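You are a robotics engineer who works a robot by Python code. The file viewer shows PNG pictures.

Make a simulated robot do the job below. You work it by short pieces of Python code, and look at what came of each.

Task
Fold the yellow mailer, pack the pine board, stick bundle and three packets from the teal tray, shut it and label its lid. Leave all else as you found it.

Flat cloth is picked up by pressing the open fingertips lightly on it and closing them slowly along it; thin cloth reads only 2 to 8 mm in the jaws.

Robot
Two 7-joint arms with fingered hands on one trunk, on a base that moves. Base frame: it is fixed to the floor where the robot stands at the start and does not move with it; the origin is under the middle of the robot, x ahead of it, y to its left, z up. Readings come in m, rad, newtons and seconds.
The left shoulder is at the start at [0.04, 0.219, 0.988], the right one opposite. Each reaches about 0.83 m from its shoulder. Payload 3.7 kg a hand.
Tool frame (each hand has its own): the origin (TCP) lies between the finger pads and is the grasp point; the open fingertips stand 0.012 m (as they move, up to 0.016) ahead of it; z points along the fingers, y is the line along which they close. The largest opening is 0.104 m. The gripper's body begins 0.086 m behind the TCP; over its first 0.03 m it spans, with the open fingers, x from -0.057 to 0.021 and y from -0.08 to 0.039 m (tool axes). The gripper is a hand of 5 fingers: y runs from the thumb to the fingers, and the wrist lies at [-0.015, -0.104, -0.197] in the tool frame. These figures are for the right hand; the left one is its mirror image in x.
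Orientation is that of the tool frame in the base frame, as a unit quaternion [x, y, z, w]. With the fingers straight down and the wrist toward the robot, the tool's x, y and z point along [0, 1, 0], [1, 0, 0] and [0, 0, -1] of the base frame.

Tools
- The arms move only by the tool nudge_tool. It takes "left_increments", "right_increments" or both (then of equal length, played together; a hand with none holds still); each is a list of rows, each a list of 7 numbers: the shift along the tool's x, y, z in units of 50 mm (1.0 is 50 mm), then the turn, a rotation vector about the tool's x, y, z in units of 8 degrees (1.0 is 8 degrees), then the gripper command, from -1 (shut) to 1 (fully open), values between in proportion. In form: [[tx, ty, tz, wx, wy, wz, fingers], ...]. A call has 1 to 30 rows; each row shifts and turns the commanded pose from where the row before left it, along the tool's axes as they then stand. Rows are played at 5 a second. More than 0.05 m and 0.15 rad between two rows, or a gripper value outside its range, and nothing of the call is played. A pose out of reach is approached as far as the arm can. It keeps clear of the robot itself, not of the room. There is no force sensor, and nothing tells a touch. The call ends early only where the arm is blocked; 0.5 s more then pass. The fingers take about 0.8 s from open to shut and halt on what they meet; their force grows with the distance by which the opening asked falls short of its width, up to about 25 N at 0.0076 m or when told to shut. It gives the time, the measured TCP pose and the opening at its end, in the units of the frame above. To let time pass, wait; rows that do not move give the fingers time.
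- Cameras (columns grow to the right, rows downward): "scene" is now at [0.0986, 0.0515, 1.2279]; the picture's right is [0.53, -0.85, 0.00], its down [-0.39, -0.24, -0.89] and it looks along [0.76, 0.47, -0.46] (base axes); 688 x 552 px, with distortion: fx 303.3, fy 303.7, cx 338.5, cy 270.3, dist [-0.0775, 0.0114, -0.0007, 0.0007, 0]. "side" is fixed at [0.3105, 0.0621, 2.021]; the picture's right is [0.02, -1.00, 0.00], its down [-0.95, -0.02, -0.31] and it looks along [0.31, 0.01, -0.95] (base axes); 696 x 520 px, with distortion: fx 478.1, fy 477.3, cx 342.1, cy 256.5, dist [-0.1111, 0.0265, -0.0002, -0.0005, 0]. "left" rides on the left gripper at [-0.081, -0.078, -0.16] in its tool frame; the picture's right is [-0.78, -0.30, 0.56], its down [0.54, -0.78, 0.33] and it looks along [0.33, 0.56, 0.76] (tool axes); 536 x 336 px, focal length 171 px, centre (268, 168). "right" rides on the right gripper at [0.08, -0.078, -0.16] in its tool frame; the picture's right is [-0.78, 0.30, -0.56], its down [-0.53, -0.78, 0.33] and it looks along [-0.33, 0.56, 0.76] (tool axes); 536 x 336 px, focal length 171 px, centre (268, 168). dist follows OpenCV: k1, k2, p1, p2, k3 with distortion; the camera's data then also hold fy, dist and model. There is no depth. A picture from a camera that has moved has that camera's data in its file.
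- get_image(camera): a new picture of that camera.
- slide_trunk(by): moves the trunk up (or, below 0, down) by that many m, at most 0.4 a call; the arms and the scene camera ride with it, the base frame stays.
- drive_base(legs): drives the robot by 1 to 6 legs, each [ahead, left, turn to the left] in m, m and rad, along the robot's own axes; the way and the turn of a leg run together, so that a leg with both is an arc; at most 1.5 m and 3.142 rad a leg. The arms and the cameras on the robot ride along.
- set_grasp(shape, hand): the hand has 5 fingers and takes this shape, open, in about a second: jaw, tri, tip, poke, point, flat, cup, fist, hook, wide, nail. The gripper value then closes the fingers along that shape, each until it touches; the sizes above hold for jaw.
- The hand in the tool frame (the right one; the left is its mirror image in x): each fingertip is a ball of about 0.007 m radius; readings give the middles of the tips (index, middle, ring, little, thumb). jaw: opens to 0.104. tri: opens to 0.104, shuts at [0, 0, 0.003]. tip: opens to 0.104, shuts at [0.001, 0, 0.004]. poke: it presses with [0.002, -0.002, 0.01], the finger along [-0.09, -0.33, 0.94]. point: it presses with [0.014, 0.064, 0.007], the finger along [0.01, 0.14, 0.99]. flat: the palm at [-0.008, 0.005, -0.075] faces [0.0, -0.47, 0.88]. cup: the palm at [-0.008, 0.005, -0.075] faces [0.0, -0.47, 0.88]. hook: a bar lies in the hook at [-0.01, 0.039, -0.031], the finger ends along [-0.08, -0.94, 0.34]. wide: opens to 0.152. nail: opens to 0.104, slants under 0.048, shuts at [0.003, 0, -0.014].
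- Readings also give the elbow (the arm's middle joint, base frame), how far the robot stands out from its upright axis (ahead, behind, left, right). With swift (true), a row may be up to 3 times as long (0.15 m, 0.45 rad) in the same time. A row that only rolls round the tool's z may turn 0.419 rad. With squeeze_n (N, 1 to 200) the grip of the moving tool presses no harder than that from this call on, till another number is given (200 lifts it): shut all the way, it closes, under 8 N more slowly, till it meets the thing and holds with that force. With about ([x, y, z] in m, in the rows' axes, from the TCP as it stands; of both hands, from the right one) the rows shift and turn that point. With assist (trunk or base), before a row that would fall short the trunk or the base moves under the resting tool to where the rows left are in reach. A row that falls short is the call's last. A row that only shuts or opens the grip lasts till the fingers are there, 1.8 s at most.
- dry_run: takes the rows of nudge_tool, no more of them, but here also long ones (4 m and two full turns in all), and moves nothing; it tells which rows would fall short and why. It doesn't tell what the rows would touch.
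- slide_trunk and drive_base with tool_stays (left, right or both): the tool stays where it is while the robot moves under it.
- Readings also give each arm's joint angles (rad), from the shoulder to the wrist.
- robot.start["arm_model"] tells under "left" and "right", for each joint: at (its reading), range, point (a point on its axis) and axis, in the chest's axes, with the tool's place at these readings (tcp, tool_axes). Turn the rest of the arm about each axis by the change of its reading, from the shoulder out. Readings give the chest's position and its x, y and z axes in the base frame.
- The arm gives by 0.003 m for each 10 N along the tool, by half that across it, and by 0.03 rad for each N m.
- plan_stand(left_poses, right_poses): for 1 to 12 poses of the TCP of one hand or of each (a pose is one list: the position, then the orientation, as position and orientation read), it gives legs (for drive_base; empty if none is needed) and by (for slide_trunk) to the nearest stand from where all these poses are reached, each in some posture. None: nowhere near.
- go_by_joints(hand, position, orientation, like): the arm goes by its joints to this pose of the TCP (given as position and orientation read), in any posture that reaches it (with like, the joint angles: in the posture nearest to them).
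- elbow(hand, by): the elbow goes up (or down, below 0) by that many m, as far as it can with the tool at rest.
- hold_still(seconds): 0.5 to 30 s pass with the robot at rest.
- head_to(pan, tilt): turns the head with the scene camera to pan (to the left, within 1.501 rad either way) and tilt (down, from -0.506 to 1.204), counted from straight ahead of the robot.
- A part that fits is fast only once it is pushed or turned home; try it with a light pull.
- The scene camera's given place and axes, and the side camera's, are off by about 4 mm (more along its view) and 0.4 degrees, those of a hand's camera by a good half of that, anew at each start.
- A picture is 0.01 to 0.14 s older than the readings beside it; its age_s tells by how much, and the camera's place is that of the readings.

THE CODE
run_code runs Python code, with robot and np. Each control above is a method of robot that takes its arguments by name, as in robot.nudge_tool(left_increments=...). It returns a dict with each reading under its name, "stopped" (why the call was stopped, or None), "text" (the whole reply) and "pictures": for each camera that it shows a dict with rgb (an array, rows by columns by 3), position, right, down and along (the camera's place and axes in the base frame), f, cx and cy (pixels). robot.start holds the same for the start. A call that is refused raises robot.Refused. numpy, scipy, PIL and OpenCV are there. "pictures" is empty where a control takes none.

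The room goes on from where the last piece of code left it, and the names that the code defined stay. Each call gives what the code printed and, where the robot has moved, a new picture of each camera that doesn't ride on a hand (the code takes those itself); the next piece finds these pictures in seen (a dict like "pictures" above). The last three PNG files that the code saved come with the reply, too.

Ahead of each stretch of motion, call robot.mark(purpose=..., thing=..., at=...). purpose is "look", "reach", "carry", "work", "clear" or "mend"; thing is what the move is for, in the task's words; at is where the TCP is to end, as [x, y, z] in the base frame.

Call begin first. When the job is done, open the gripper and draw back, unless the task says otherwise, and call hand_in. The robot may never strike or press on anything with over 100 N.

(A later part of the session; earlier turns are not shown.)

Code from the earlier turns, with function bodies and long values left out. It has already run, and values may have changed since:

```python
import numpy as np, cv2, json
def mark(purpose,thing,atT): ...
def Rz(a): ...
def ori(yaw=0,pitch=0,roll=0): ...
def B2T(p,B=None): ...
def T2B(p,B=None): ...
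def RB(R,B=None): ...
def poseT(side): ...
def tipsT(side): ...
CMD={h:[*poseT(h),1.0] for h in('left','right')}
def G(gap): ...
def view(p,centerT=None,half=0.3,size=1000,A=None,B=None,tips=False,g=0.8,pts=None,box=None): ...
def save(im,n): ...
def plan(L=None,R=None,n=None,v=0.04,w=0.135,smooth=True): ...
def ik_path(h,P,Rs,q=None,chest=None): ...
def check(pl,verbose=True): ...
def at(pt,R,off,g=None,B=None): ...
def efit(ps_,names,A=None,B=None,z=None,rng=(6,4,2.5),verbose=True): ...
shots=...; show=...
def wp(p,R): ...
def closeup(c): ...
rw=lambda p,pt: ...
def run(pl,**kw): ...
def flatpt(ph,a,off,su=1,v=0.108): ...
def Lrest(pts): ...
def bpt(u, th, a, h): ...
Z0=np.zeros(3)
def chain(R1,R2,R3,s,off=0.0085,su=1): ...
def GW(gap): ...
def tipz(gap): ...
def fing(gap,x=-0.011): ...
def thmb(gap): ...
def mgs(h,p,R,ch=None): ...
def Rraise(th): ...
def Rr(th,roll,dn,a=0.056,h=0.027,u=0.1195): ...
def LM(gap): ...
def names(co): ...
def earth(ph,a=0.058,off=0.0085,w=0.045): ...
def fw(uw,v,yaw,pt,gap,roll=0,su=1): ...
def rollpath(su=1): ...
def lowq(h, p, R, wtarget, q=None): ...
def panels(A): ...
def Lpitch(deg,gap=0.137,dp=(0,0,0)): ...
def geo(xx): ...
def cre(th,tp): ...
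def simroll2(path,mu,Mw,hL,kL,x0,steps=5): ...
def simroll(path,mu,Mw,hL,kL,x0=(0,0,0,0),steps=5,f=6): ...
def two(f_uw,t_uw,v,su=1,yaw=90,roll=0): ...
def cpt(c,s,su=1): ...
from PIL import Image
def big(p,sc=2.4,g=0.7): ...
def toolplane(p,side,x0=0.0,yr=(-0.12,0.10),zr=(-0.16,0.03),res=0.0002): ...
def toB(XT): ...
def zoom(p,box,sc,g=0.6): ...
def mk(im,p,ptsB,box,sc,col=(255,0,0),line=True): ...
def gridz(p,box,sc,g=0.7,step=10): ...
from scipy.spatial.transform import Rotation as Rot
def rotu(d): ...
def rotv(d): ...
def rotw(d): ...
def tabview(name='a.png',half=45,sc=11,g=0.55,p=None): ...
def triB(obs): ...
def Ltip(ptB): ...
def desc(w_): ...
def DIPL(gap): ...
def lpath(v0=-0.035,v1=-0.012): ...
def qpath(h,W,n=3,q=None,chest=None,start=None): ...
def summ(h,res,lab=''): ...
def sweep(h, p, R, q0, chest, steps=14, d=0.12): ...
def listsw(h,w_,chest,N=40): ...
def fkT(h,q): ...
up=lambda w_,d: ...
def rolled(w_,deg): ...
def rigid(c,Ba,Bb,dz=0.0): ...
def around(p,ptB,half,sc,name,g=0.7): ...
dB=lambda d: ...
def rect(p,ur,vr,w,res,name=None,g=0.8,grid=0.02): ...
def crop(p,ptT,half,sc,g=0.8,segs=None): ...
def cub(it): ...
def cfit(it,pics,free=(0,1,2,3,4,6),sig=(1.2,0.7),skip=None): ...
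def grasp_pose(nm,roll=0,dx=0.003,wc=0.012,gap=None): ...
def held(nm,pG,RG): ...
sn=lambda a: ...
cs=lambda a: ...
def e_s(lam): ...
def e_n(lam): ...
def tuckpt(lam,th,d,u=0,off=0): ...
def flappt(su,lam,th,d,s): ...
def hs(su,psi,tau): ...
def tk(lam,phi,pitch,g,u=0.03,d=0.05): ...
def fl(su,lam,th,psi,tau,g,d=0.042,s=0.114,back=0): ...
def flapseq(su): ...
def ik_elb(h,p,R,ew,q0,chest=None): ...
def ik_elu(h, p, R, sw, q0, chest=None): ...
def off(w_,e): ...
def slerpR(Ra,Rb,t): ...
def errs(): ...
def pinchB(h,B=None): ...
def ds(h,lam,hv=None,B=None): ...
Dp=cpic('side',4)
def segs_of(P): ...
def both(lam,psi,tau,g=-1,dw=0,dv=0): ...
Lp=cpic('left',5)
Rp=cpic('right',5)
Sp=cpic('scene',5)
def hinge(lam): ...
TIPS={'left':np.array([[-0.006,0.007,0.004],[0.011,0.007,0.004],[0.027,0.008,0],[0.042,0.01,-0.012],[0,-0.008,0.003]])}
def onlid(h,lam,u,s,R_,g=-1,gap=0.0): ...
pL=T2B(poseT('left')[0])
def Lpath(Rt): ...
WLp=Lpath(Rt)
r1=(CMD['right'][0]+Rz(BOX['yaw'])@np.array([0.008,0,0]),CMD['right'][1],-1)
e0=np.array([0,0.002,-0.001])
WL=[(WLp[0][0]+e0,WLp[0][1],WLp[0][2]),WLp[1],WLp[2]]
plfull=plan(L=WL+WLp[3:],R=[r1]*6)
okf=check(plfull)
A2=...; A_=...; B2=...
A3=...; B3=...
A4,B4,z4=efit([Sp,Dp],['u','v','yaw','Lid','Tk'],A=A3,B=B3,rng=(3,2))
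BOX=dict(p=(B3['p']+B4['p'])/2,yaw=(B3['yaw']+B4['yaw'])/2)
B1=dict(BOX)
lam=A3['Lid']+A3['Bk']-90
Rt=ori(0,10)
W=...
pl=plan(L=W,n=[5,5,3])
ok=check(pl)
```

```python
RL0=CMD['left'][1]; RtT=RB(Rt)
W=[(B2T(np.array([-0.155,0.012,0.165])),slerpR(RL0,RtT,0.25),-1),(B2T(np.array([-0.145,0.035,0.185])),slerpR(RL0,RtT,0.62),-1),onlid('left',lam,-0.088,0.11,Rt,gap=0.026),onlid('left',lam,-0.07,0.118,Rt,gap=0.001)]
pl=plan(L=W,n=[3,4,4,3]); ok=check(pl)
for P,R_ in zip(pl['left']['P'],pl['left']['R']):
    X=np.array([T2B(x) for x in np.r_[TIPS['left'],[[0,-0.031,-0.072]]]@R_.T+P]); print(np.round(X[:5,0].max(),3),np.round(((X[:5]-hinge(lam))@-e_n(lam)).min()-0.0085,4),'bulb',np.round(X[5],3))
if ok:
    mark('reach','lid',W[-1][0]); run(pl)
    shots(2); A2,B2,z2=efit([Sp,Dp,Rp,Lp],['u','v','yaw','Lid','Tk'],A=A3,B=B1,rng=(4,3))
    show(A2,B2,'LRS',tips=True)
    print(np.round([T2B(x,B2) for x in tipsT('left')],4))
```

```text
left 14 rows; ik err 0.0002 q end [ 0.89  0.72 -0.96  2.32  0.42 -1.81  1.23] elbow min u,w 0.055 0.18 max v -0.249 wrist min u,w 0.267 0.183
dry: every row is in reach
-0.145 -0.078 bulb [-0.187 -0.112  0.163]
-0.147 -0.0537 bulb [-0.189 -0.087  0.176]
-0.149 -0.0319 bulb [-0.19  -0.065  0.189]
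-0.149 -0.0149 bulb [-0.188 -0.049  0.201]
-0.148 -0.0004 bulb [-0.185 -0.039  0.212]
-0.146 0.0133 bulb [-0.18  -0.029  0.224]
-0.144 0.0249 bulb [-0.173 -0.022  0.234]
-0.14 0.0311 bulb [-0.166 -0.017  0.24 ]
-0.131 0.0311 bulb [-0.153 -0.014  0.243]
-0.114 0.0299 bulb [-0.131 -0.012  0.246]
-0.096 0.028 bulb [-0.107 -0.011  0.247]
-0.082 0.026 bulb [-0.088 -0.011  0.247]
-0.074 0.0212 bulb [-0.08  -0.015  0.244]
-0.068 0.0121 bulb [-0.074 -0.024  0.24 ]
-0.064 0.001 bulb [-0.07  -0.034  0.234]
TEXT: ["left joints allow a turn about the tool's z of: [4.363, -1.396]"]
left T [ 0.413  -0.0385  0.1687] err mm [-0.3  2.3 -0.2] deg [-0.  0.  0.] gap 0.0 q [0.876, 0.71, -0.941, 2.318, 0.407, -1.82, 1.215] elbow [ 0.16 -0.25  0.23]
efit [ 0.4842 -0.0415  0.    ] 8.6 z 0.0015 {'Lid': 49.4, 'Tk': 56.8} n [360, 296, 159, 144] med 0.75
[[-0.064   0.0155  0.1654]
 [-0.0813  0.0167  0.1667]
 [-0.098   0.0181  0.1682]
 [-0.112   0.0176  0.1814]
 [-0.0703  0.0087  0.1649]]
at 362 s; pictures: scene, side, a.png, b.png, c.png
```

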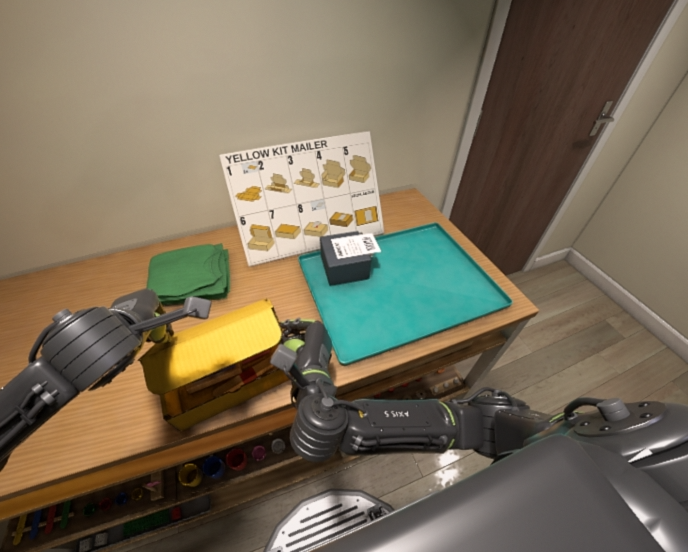

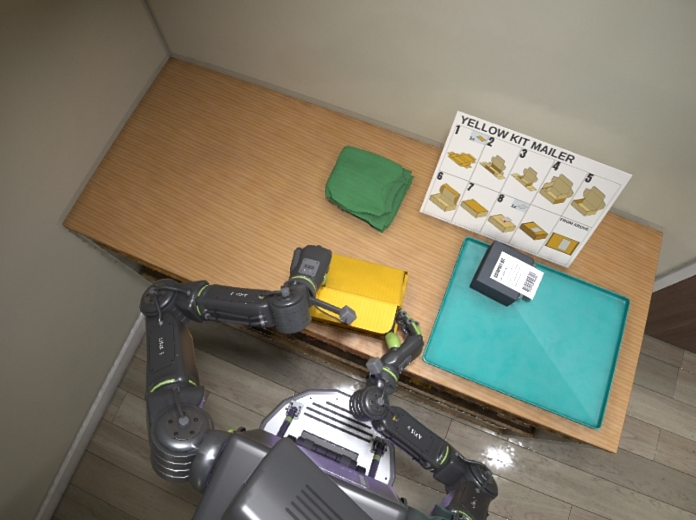

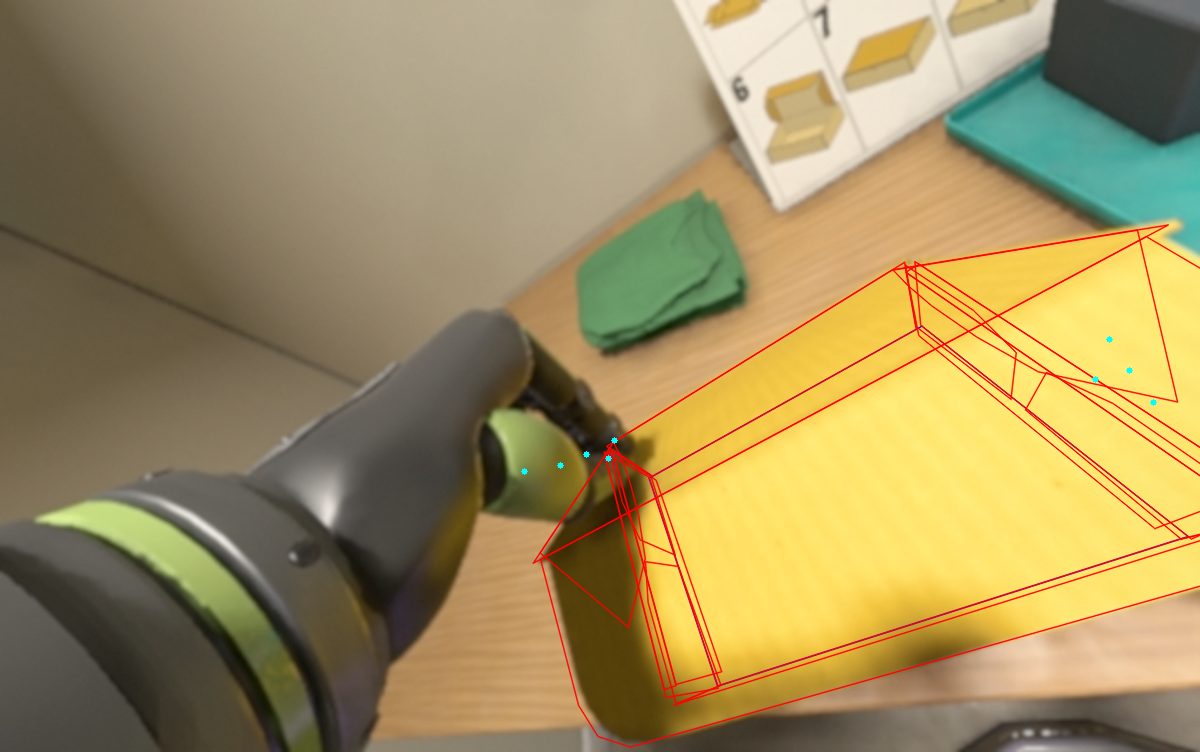

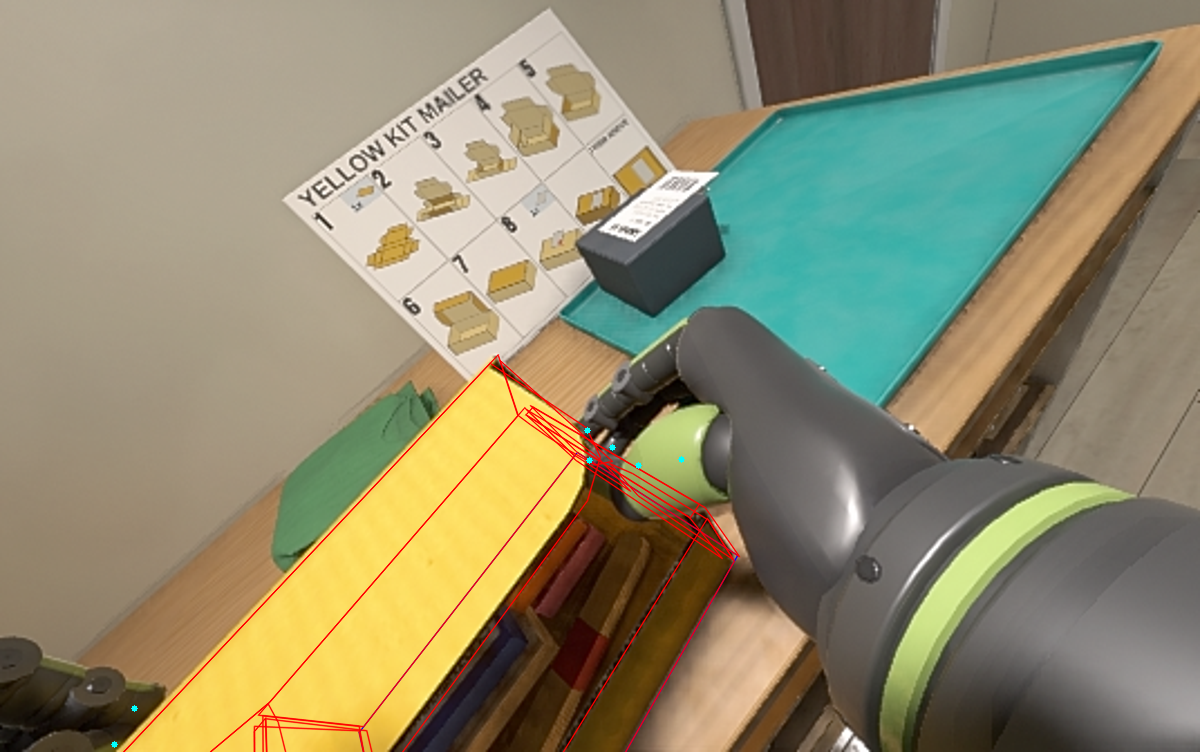

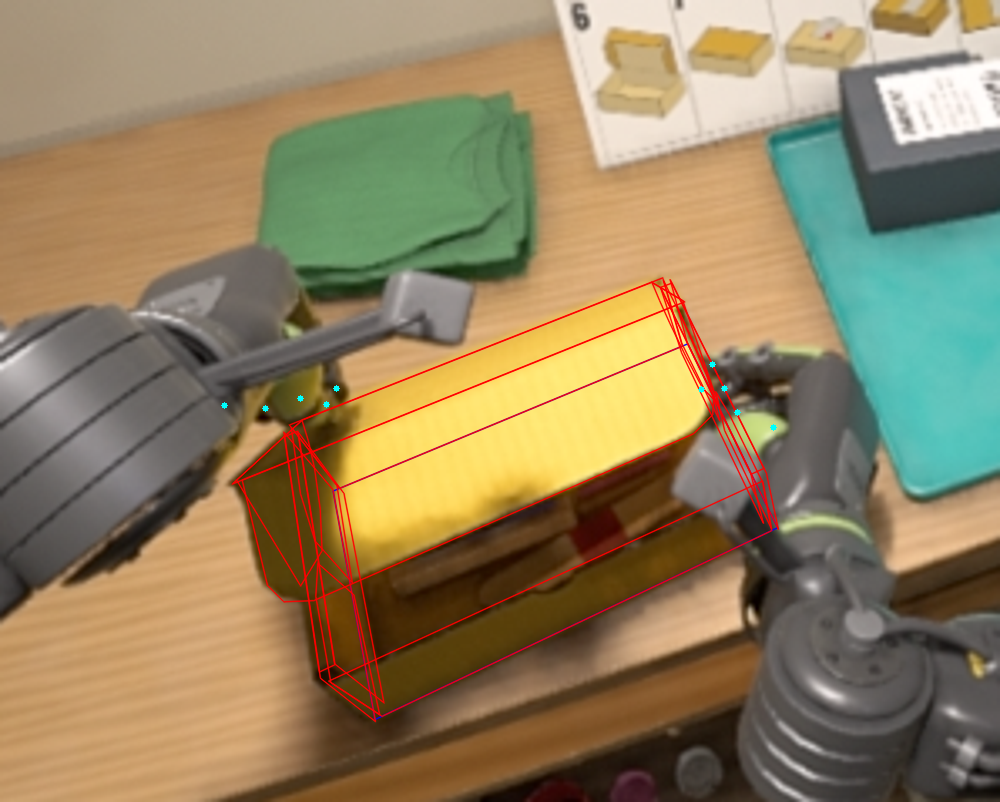

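```python
BOX=dict(p=np.array([0.484,-0.0407,0.]),yaw=8.1); B1=dict(BOX)
def hinge(lam): return np.array([0,np.interp(lam,[46,65],[0.0833,0.081]),0.0747])
TIPS['left']=(tipsT('left')-poseT('left')[0])@poseT('left')[1]; print(np.round(TIPS['left'],4))
g5=G(0.05); FT=np.array([-0.003,0.032,0.0045])
Rk=ori(0,45)
def ontuck(lam,th,d=0.045,gap=0,u=0.012): return at(tuckpt(lam,th,d,u,off=0.0085+gap),Rk,FT,g5)
pR=T2B(poseT('right')[0]); print(pR)
RR0=CMD['right'][1]; Rh=RB(hs(1,34,22)); RkT=RB(Rk)
hov=ontuck(47,56,gap=0.012); print(np.round(T2B(hov[0]),3))
WR=[(B2T(pR+[0.001,-0.002,0.002]),RR0,G(0.018)),(B2T(pR+[0.008,-0.034,0.016]),Rh,G(0.02)),(B2T(pR+[0.036,-0.06,0.04]),slerpR(Rh,RkT,0.15),G(0.03)),
    (B2T(np.array([0.125,-0.118,0.185])),slerpR(Rh,RkT,0.55),G(0.045)),(B2T(np.array([0.05,-0.108,0.182])),slerpR(Rh,RkT,0.92),g5),hov]
eL=np.array([0,0.002,0])
l0=off(onlid('left',46,-0.07,0.117,Rt),eL); l1_=off(onlid('left',47.5,-0.07,0.117,Rt),eL)
pl=plan(L=[l0,l0,l1_,l1_,l1_,l1_],R=WR,n=[3,2,2,4,4,2]); ok=check(pl)
# clearance of right-hand points from the tuck and the right flap
def dist_poly(x,P):
    P=np.array(P); n=np.cross(P[1]-P[0],P[-1]-P[0]); n/=np.linalg.norm(n); h_=(x-P[0])@n; y=x-h_*n
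    sg=[np.cross(P[(i+1)%len(P)]-P[i],y-P[i])@n for i in range(len(P))]
    if min(sg)>=0 or max(sg)<=0: return abs(h_)
    return min(np.linalg.norm(x-(a+np.clip((x-a)@(b-a)/((b-a)@(b-a)),0,1)*(b-a))) for a,b in zip(P,np.roll(P,-1,0)))
def handpts(gap):
    y=gap/2+0.007
    return [(np.array(p_),r_) for p_,r_ in (([0.006,y,0.004],.007),([-0.028,y,0],.007),([-0.043,y,-0.015],.007),([0.008,y+0.022,-0.03],.009),([0,-y,0.002],.007),([0,-y*0.9-0.008,-0.014],.009),([0,-0.024-y*0.35,-0.04],.011),([-0.003,-0.031,-0.072],.019))]
PN=panels(A3)
for P,R_,g_ in zip(pl['right']['P'],pl['right']['R'],pl['right']['g']):
    H_=[(T2B(P+R_@p_),r_) for p_,r_ in handpts((g_+1)/2*0.104)]
    print([(k,round(min(dist_poly(x,PN[k]+[0,0,0.0015])-r_-0.0015 for x,r_ in H_),3)) for k in ('Tk','DR','R2','F')])
```

```text
[[-0.006   0.0013  0.0036]
 [ 0.0114  0.0025  0.0025]
 [ 0.0281  0.004   0.0012]
 [ 0.0421  0.0057 -0.0119]
 [ 0.0003 -0.0055  0.0029]]
[ 0.11813041 -0.03195277  0.1071    ]
[ 0.009 -0.104  0.171]
left 17 rows; ik err 0.0001 q end [ 0.86  0.73 -0.94  2.34  0.4  -1.82  1.23] elbow min u,w 0.156 0.228 max v -0.25 wrist min u,w 0.418 0.341
right 17 rows; ik err 0.0354 q end [ 0.59  0.11 -1.57  2.26 -0.86 -1.82  1.12] elbow min u,w 0.808 0.095 max v -0.271 wrist min u,w 0.553 0.18
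dry: right hand would fall short: row 8, 9, 10 (row 8: joint 4 at its end (1 is at the shoulder); short by 0.008 m and 0.052 rad; the last pose is in reach with the trunk moved by -0.25 m; with assist the robot looks for a place from which the rows are in reach)
[('Tk', np.float64(0.018)), ('DR', np.float64(-0.007)), ('R2', np.float64(0.001)), ('F', np.float64(0.023))]
[('Tk', np.float64(0.018)), ('DR', np.float64(-0.005)), ('R2', np.float64(0.003)), ('F', np.float64(0.025))]
[('Tk', np.float64(0.018)), ('DR', np.float64(-0.003)), ('R2', np.float64(0.005)), ('F', np.float64(0.028))]
[('Tk', np.float64(0.018)), ('DR', np.float64(-0.001)), ('R2', np.float64(0.009)), ('F', np.float64(0.03))]
[('Tk', np.float64(0.027)), ('DR', np.float64(-0.001)), ('R2', np.float64(0.014)), ('F', np.float64(0.028))]
[('Tk', np.float64(0.031)), ('DR', np.float64(0.015)), ('R2', np.float64(0.024)), ('F', np.float64(0.031))]
[('Tk', np.float64(0.033)), ('DR', np.float64(0.035)), ('R2', np.float64(0.048)), ('F', np.float64(0.05))]
[('Tk', np.float64(0.037)), ('DR', np.float64(0.055)), ('R2', np.float64(0.066)), ('F', np.float64(0.064))]
[('Tk', np.float64(0.034)), ('DR', np.float64(0.062)), ('R2', np.float64(0.078)), ('F', np.float64(0.075))]
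[('Tk', np.float64(0.035)), ('DR', np.float64(0.067)), ('R2', np.float64(0.091)), ('F', np.float64(0.087))]
[('Tk', np.float64(0.038)), ('DR', np.float64(0.07)), ('R2', np.float64(0.101)), ('F', np.float64(0.096))]
[('Tk', np.float64(0.034)), ('DR', np.float64(0.069)), ('R2', np.float64(0.103)), ('F', np.float64(0.099))]
[('Tk', np.float64(0.027)), ('DR', np.float64(0.065)), ('R2', np.float64(0.102)), ('F', np.float64(0.096))]
[('Tk', np.float64(0.025)), ('DR', np.float64(0.064)), ('R2', np.float64(0.103)), ('F', np.float64(0.093))]
[('Tk', np.float64(0.021)), ('DR', np.float64(0.062)), ('R2', np.float64(0.106)), ('F', np.float64(0.09))]
[('Tk', np.float64(0.023)), ('DR', np.float64(0.066)), ('R2', np.float64(0.113)), ('F', np.float64(0.086))]
[('Tk', np.float64(0.018)), ('DR', np.float64(0.075)), ('R2', np.float64(0.121)), ('F', np.float64(0.082))]
[('Tk', np.float64(0.011)), ('DR', np.float64(0.087)), ('R2', np.float64(0.13)), ('F', np.float64(0.075))]
at 362 s; pictures: scene, side
```

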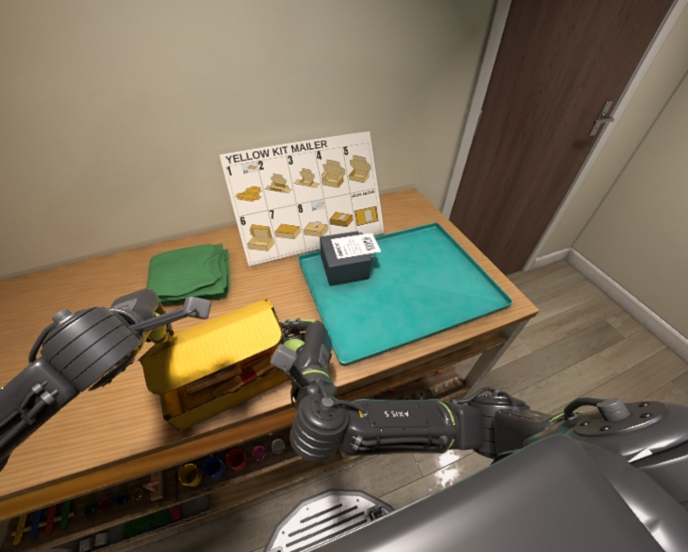

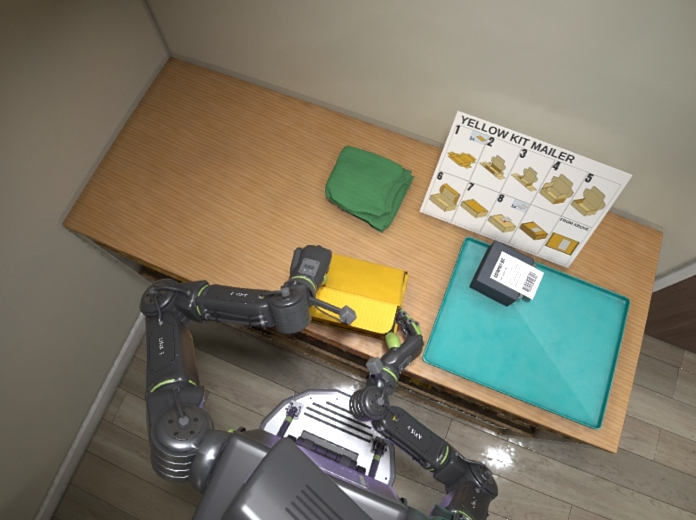

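```python
Rh=RB(hs(1,27,22))
WR=[(B2T(pR+[-0.001,-0.002,0.002]),RR0,G(0.018)),(B2T(pR+[0.0,-0.034,0.014]),Rh,G(0.02)),(B2T(pR+[0.008,-0.056,0.034]),slerpR(Rh,RkT,0.1),G(0.028)),
    (B2T(np.array([0.108,-0.110,0.168])),slerpR(Rh,RkT,0.42),G(0.045)),(B2T(np.array([0.055,-0.106,0.179])),slerpR(Rh,RkT,0.85),g5),hov]
pl=plan(L=[l0,l0,l1_,l1_,l1_,l1_],R=WR,n=[3,2,2,3,4,2]); ok=check(pl)
cl=[]
for P,R_,g_ in zip(pl['right']['P'],pl['right']['R'],pl['right']['g']):
    H_=[(T2B(P+R_@p_),r_) for p_,r_ in handpts((g_+1)/2*0.104)]
    cl.append([min(dist_poly(x,PN[k]+[0,0,0.0015])-r_-0.0015 for x,r_ in H_) for k in ('Tk','DR','R2','F')])
print(np.round(np.array(cl).T*1000).astype(int)); print(np.round([r_[0][3] for r_ in ik_path('right',pl['right']['P'],pl['right']['R'])],2))
```

```text
left 18 rows; ik err 0.0001 q end [ 0.86  0.73 -0.94  2.34  0.4  -1.82  1.23] elbow min u,w 0.156 0.228 max v -0.25 wrist min u,w 0.418 0.341
right 18 rows; ik err 0.0002 q end [ 0.6   0.11 -1.58  2.26 -0.86 -1.82  1.12] elbow min u,w 0.808 0.095 max v -0.271 wrist min u,w 0.553 0.18
dry: right hand would fall short: row 18 (row 18: the arm would meet the robot's body; short by 0.016 m and 0.07 rad; the last pose is in reach with the trunk moved by -0.25 m; with assist the robot looks for a place from which the rows are in reach)
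[[ 18  18  18  17  25  27  25  23  21  19  15  12  11  14  13  13  17  17
   11]
 [ -7  -5  -2   1   3  10  23  34  41  47  51  53  54  55  57  57  60  70
   87]
 [  1   2   5   8  11  17  31  45  57  68  77  85  91  95  99 103 109 117
  130]
 [ 23  25  27  29  22  21  33  46  57  67  76  81  83  83  84  84  83  80
   75]]
[2.16 2.16 2.16 2.17 2.21 2.27 2.33 2.38 2.42 2.45 2.46 2.47 2.47 2.46
 2.45 2.42 2.39 2.34 2.26]
at 362 s; pictures: scene, side
```

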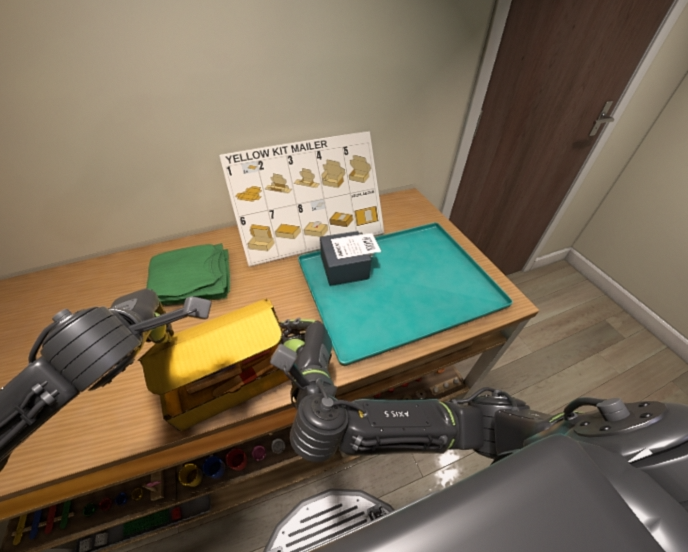

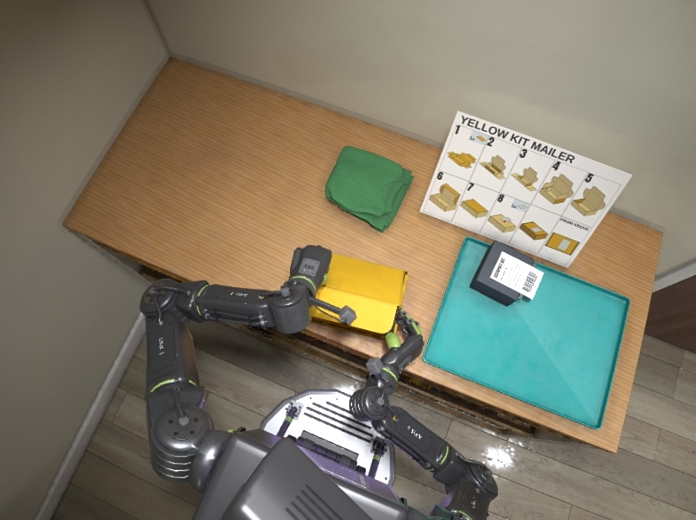

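```python
for pit in (35,30):
    Rk=ori(0,pit); RkT=RB(Rk); hov=ontuck(47,56,gap=0.012)
    WR=[(B2T(pR+[-0.001,-0.002,0.002]),RR0,G(0.018)),(B2T(pR+[0.0,-0.034,0.014]),Rh,G(0.02)),(B2T(pR+[0.008,-0.056,0.034]),slerpR(Rh,RkT,0.1),G(0.028)),
        (B2T(np.array([0.106,-0.112,0.170])),slerpR(Rh,RkT,0.42),G(0.045)),(B2T(np.array([0.05,-0.108,0.183])),slerpR(Rh,RkT,0.85),g5),hov]
    seq=((48,60),(51,80),(55,98),(57,110),(63,109),(69,106))
    plf=plan(L=[l0,l0,l1_,l1_,l1_,l1_]+[off(onlid('left',l,-0.07,0.117,Rt),eL) for l,t in seq],R=WR+[ontuck(l,t) for l,t in seq],n=[3,2,2,3,4,2]+[1]*6); okf=check(plf)
    if okf: break
pl=plan(L=[l0,l0,l1_,l1_,l1_,l1_],R=WR,n=[3,2,2,3,4,2]); ok=check(pl)
cl=[]
for P,R_,g_ in zip(pl['right']['P'],pl['right']['R'],pl['right']['g']):
    H_=[(T2B(P+R_@p_),r_) for p_,r_ in handpts((g_+1)/2*0.104)]
    cl.append([min(dist_poly(x,PN[k]+[0,0,0.0015])-r_-0.0015 for x,r_ in H_) for k in ('Tk','DR')])
print(pit,np.round(np.array(cl).T*1000).astype(int))
```

```text
left 24 rows; ik err 0.0002 q end [ 0.75  0.75 -1.02  2.41  0.27 -1.81  1.29] elbow min u,w 0.151 0.21 max v -0.25 wrist min u,w 0.418 0.306
right 24 rows; ik err 0.0012 q end [ 0.6   0.18 -1.66  2.1  -0.69 -1.76  1.37] elbow min u,w 0.788 0.095 max v -0.262 wrist min u,w 0.549 0.173
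dry: every row is in reach
left 18 rows; ik err 0.0001 q end [ 0.86  0.73 -0.94  2.34  0.4  -1.82  1.23] elbow min u,w 0.156 0.228 max v -0.25 wrist min u,w 0.418 0.341
right 18 rows; ik err 0.0012 q end [ 0.61  0.05 -1.46  2.31 -0.65 -1.93  1.03] elbow min u,w 0.788 0.095 max v -0.264 wrist min u,w 0.551 0.18
dry: every row is in reach
35 [[18 18 18 17 25 27 25 23 21 18 13 11 10 14 12 14 17 17 11]
 [-7 -5 -2  1  3 10 22 34 41 47 52 54 54 56 58 58 62 72 86]]
at 362 s; pictures: scene, side
```

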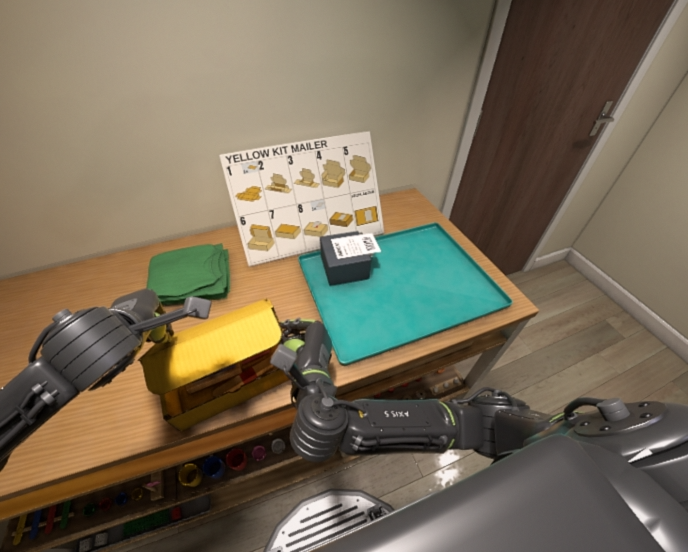

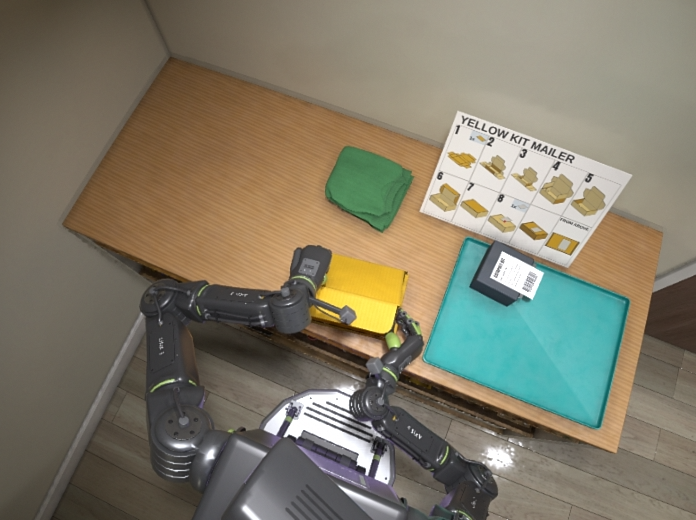

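```python
mark('reach',"lid's tuck flap",hov[0])
run(pl)
shots(2); A_=dict(A3); A_['Lid']=50.5
A2,B2,z2=efit([Sp,Dp,Rp,Lp],['u','v','yaw','Lid','Tk'],A=A_,B=B1,rng=(6,4,3))
show(A2,B2,'LRS',tips=True)
for h in ('left','right'): print(h,np.round([T2B(x,B2) for x in tipsT(h)],4)[[0,1,2,4]])
```

```text
TEXT: ["left joints allow a turn about the tool's z of: [4.363, -1.396]", "right joints allow a turn about the tool's z of: [0.349, -3.142]"]
left T [ 0.4146 -0.0457  0.1635] err mm [ 0.8  0.2 -1. ] deg [ 0.1 -0.  -0.1] gap 0.0 q [0.855, 0.716, -0.951, 2.339, 0.387, -1.822, 1.229] elbow [ 0.16 -0.25  0.23]
right T [ 0.5084 -0.144   0.1749] err mm [ 0.3  1.8 -0.7] deg [ 0.1  0.  -0.3] gap 0.049 q [0.463, 0.033, -1.363, 2.306, -0.749, -1.815, 0.906] elbow [ 0.79 -0.3   0.1 ]
efit [ 0.4853 -0.0423  0.    ] 8.7 z 0.0015 {'Lid': 51.7, 'Tk': 54.4} n [461, 364, 450, 145] med 1.0
left [[-0.0641  0.0096  0.16  ]
 [-0.0818  0.0104  0.1615]
 [-0.0985  0.0118  0.163 ]
 [-0.0712  0.0029  0.1599]]
right [[ 0.0019 -0.0757  0.19  ]
 [ 0.0185 -0.0768  0.1904]
 [ 0.035  -0.0789  0.1936]
 [ 0.007  -0.1288  0.1537]]
at 367 s; pictures: scene, side, a.png, b.png, c.png
```

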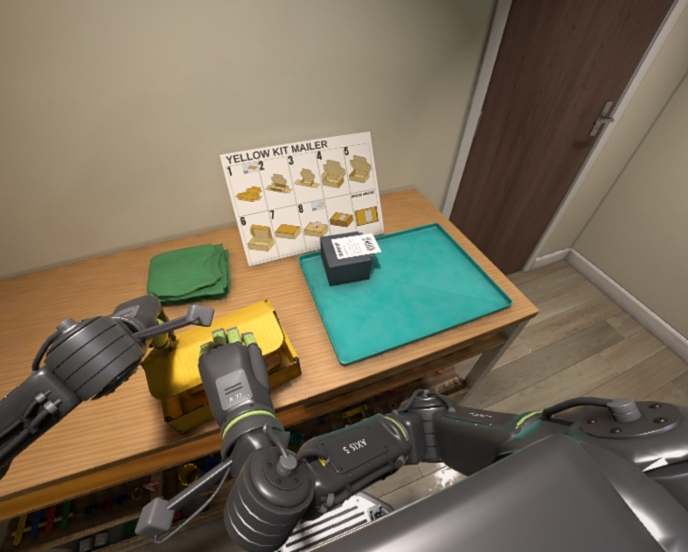

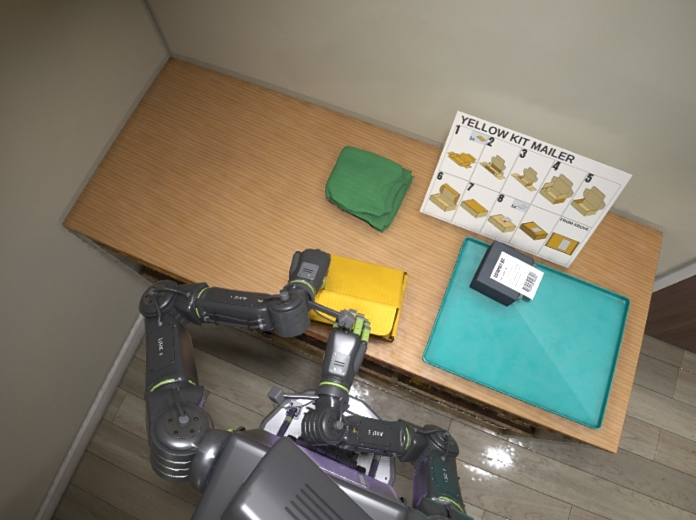

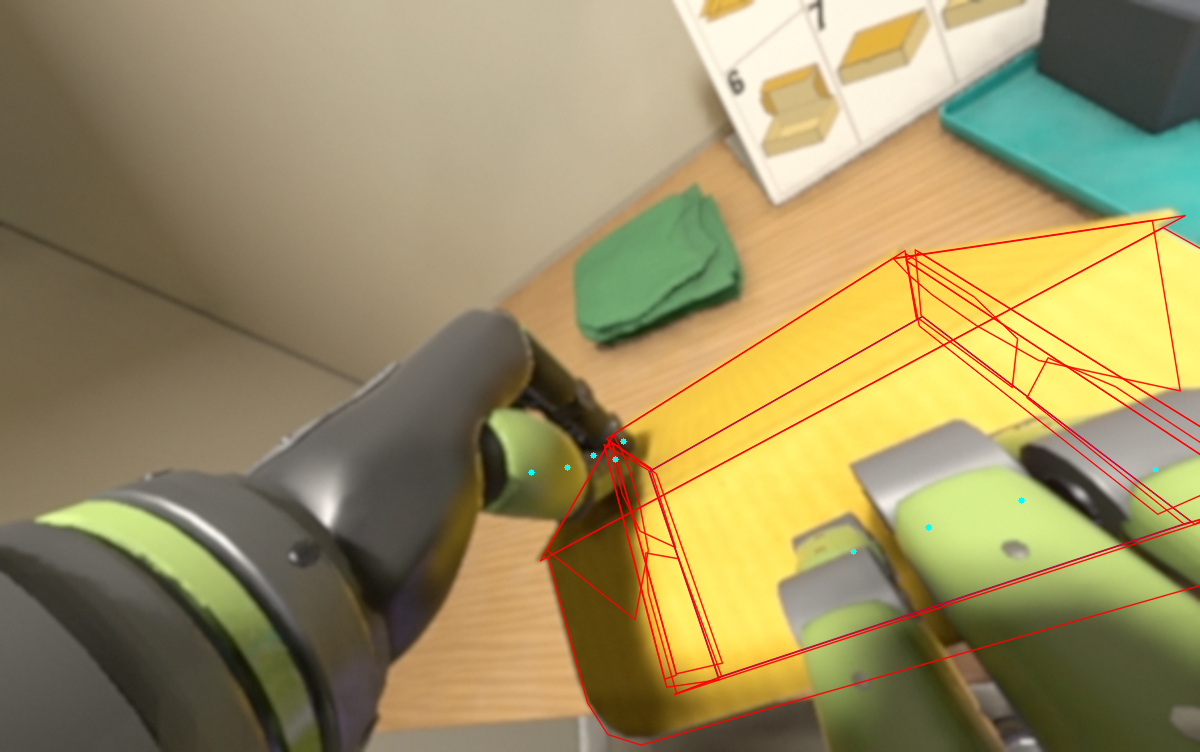

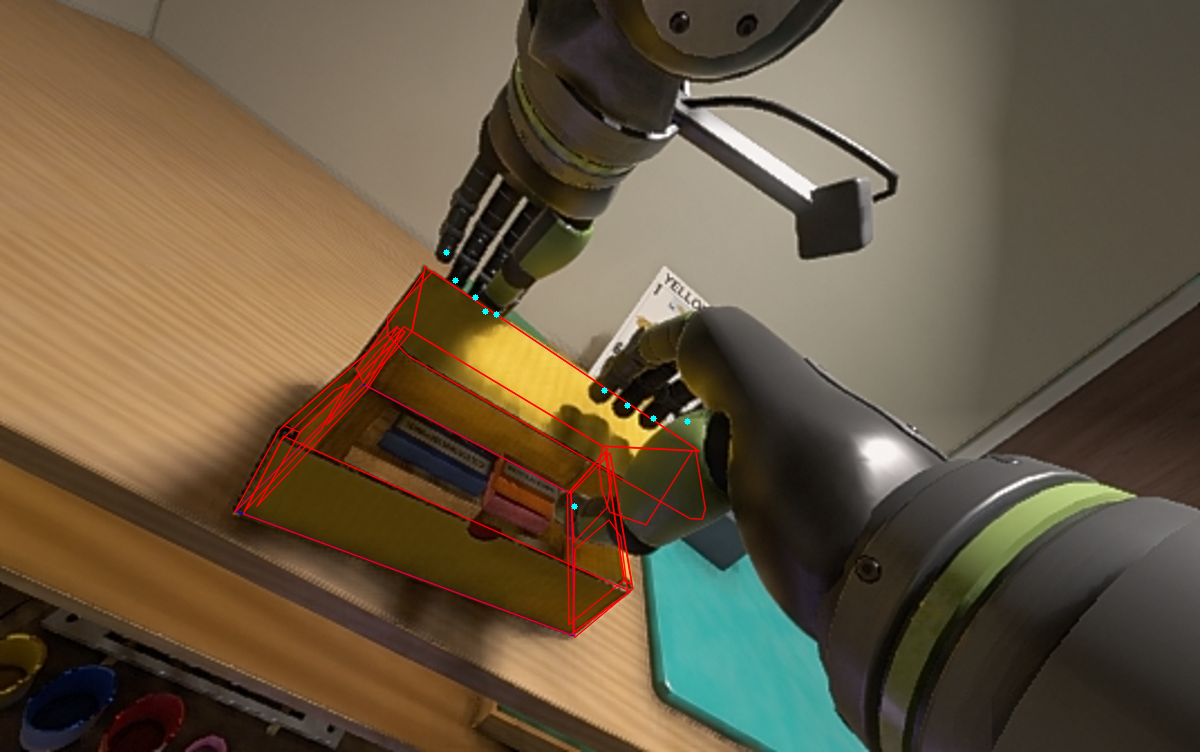

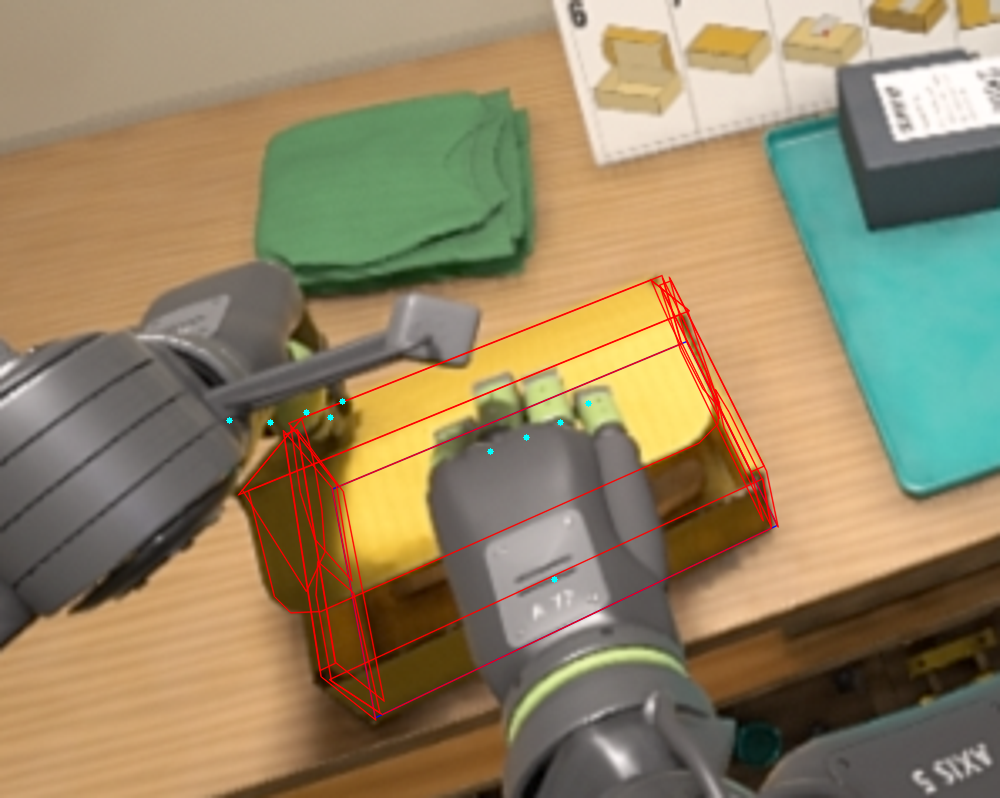

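```python
BOX=dict(p=np.array([0.4845,-0.0415,0.]),yaw=8.3); B1=dict(BOX)
eL=np.array([0,0.0005,0]); eR=np.array([0,0,0.001])
seq=((48,58),(50.5,78),(54,96),(57,110))
mark('work',"lid's tuck flap",ontuck(69,106)[0])
pl=plan(L=[off(onlid('left',l,-0.07,0.117,Rt),eL) for l,t in seq],R=[off(ontuck(l,t),eR) for l,t in seq],n=[1,2,2,2]); ok=check(pl)
if ok: run(pl)
shots(3); A_=dict(A2); A_.update(Lid=60,Tk=107)
A2,B2,z2=efit([Sp,Dp,Rp,Lp],['u','v','yaw','Lid','Tk'],A=A_,B=B1,rng=(7,5,3))
show(A2,B2,'LRS',tips=True)
for h in ('left','right'): print(h,np.round([T2B(x,B2) for x in tipsT(h)],4)[[0,1,2,4]])
print(np.round(panels(A2)['Tk'][[0,4]],4))
```

```text
left 7 rows; ik err 0.0002 q end [ 0.81  0.73 -0.98  2.38  0.34 -1.83  1.26] elbow min u,w 0.155 0.22 max v -0.253 wrist min u,w 0.418 0.327
right 7 rows; ik err 0.0001 q end [ 0.44  0.16 -1.45  2.16 -0.76 -1.66  1.14] elbow min u,w 0.781 0.095 max v -0.305 wrist min u,w 0.551 0.203
dry: every row is in reach
TEXT: ["left joints allow a turn about the tool's z of: [4.538, -0.175]", "right joints allow a turn about the tool's z of: [0.698, -3.142]"]
left T [ 0.4179 -0.0595  0.1475] err mm [ 1.5  0.8 -3. ] deg [-0.1 -0.1 -0.3] gap 0.0 q [0.813, 0.721, -0.981, 2.375, 0.339, -1.827, 1.257] elbow [ 0.16 -0.26  0.22]
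right T [ 0.5062 -0.1348  0.1016] err mm [-1.  -0.4  0.1] deg [ 0.1  0.1 -0. ] gap 0.0491 q [0.408, 0.162, -1.424, 2.168, -0.777, -1.632, 1.119] elbow [ 0.82 -0.32  0.09]
efit [ 0.4809 -0.0294  0.    ] 13.25 z 0.0015 {'Lid': 64.3, 'Tk': 88.0} n [430, 395, 439, 257] med 1.05
left [[-0.0617 -0.0131  0.144 ]
 [-0.0793 -0.0109  0.1455]
 [-0.0958 -0.0082  0.147 ]
 [-0.0713 -0.0197  0.145 ]]
right [[-0.0023 -0.0803  0.1163]
 [ 0.0135 -0.0819  0.1171]
 [ 0.0298 -0.0852  0.1203]
 [-0.0018 -0.1329  0.0803]]
[[-0.108  -0.0522  0.148 ]
 [ 0.09   -0.0869  0.09  ]]
at 369 s; pictures: scene, side, a.png, b.png, c.png
```

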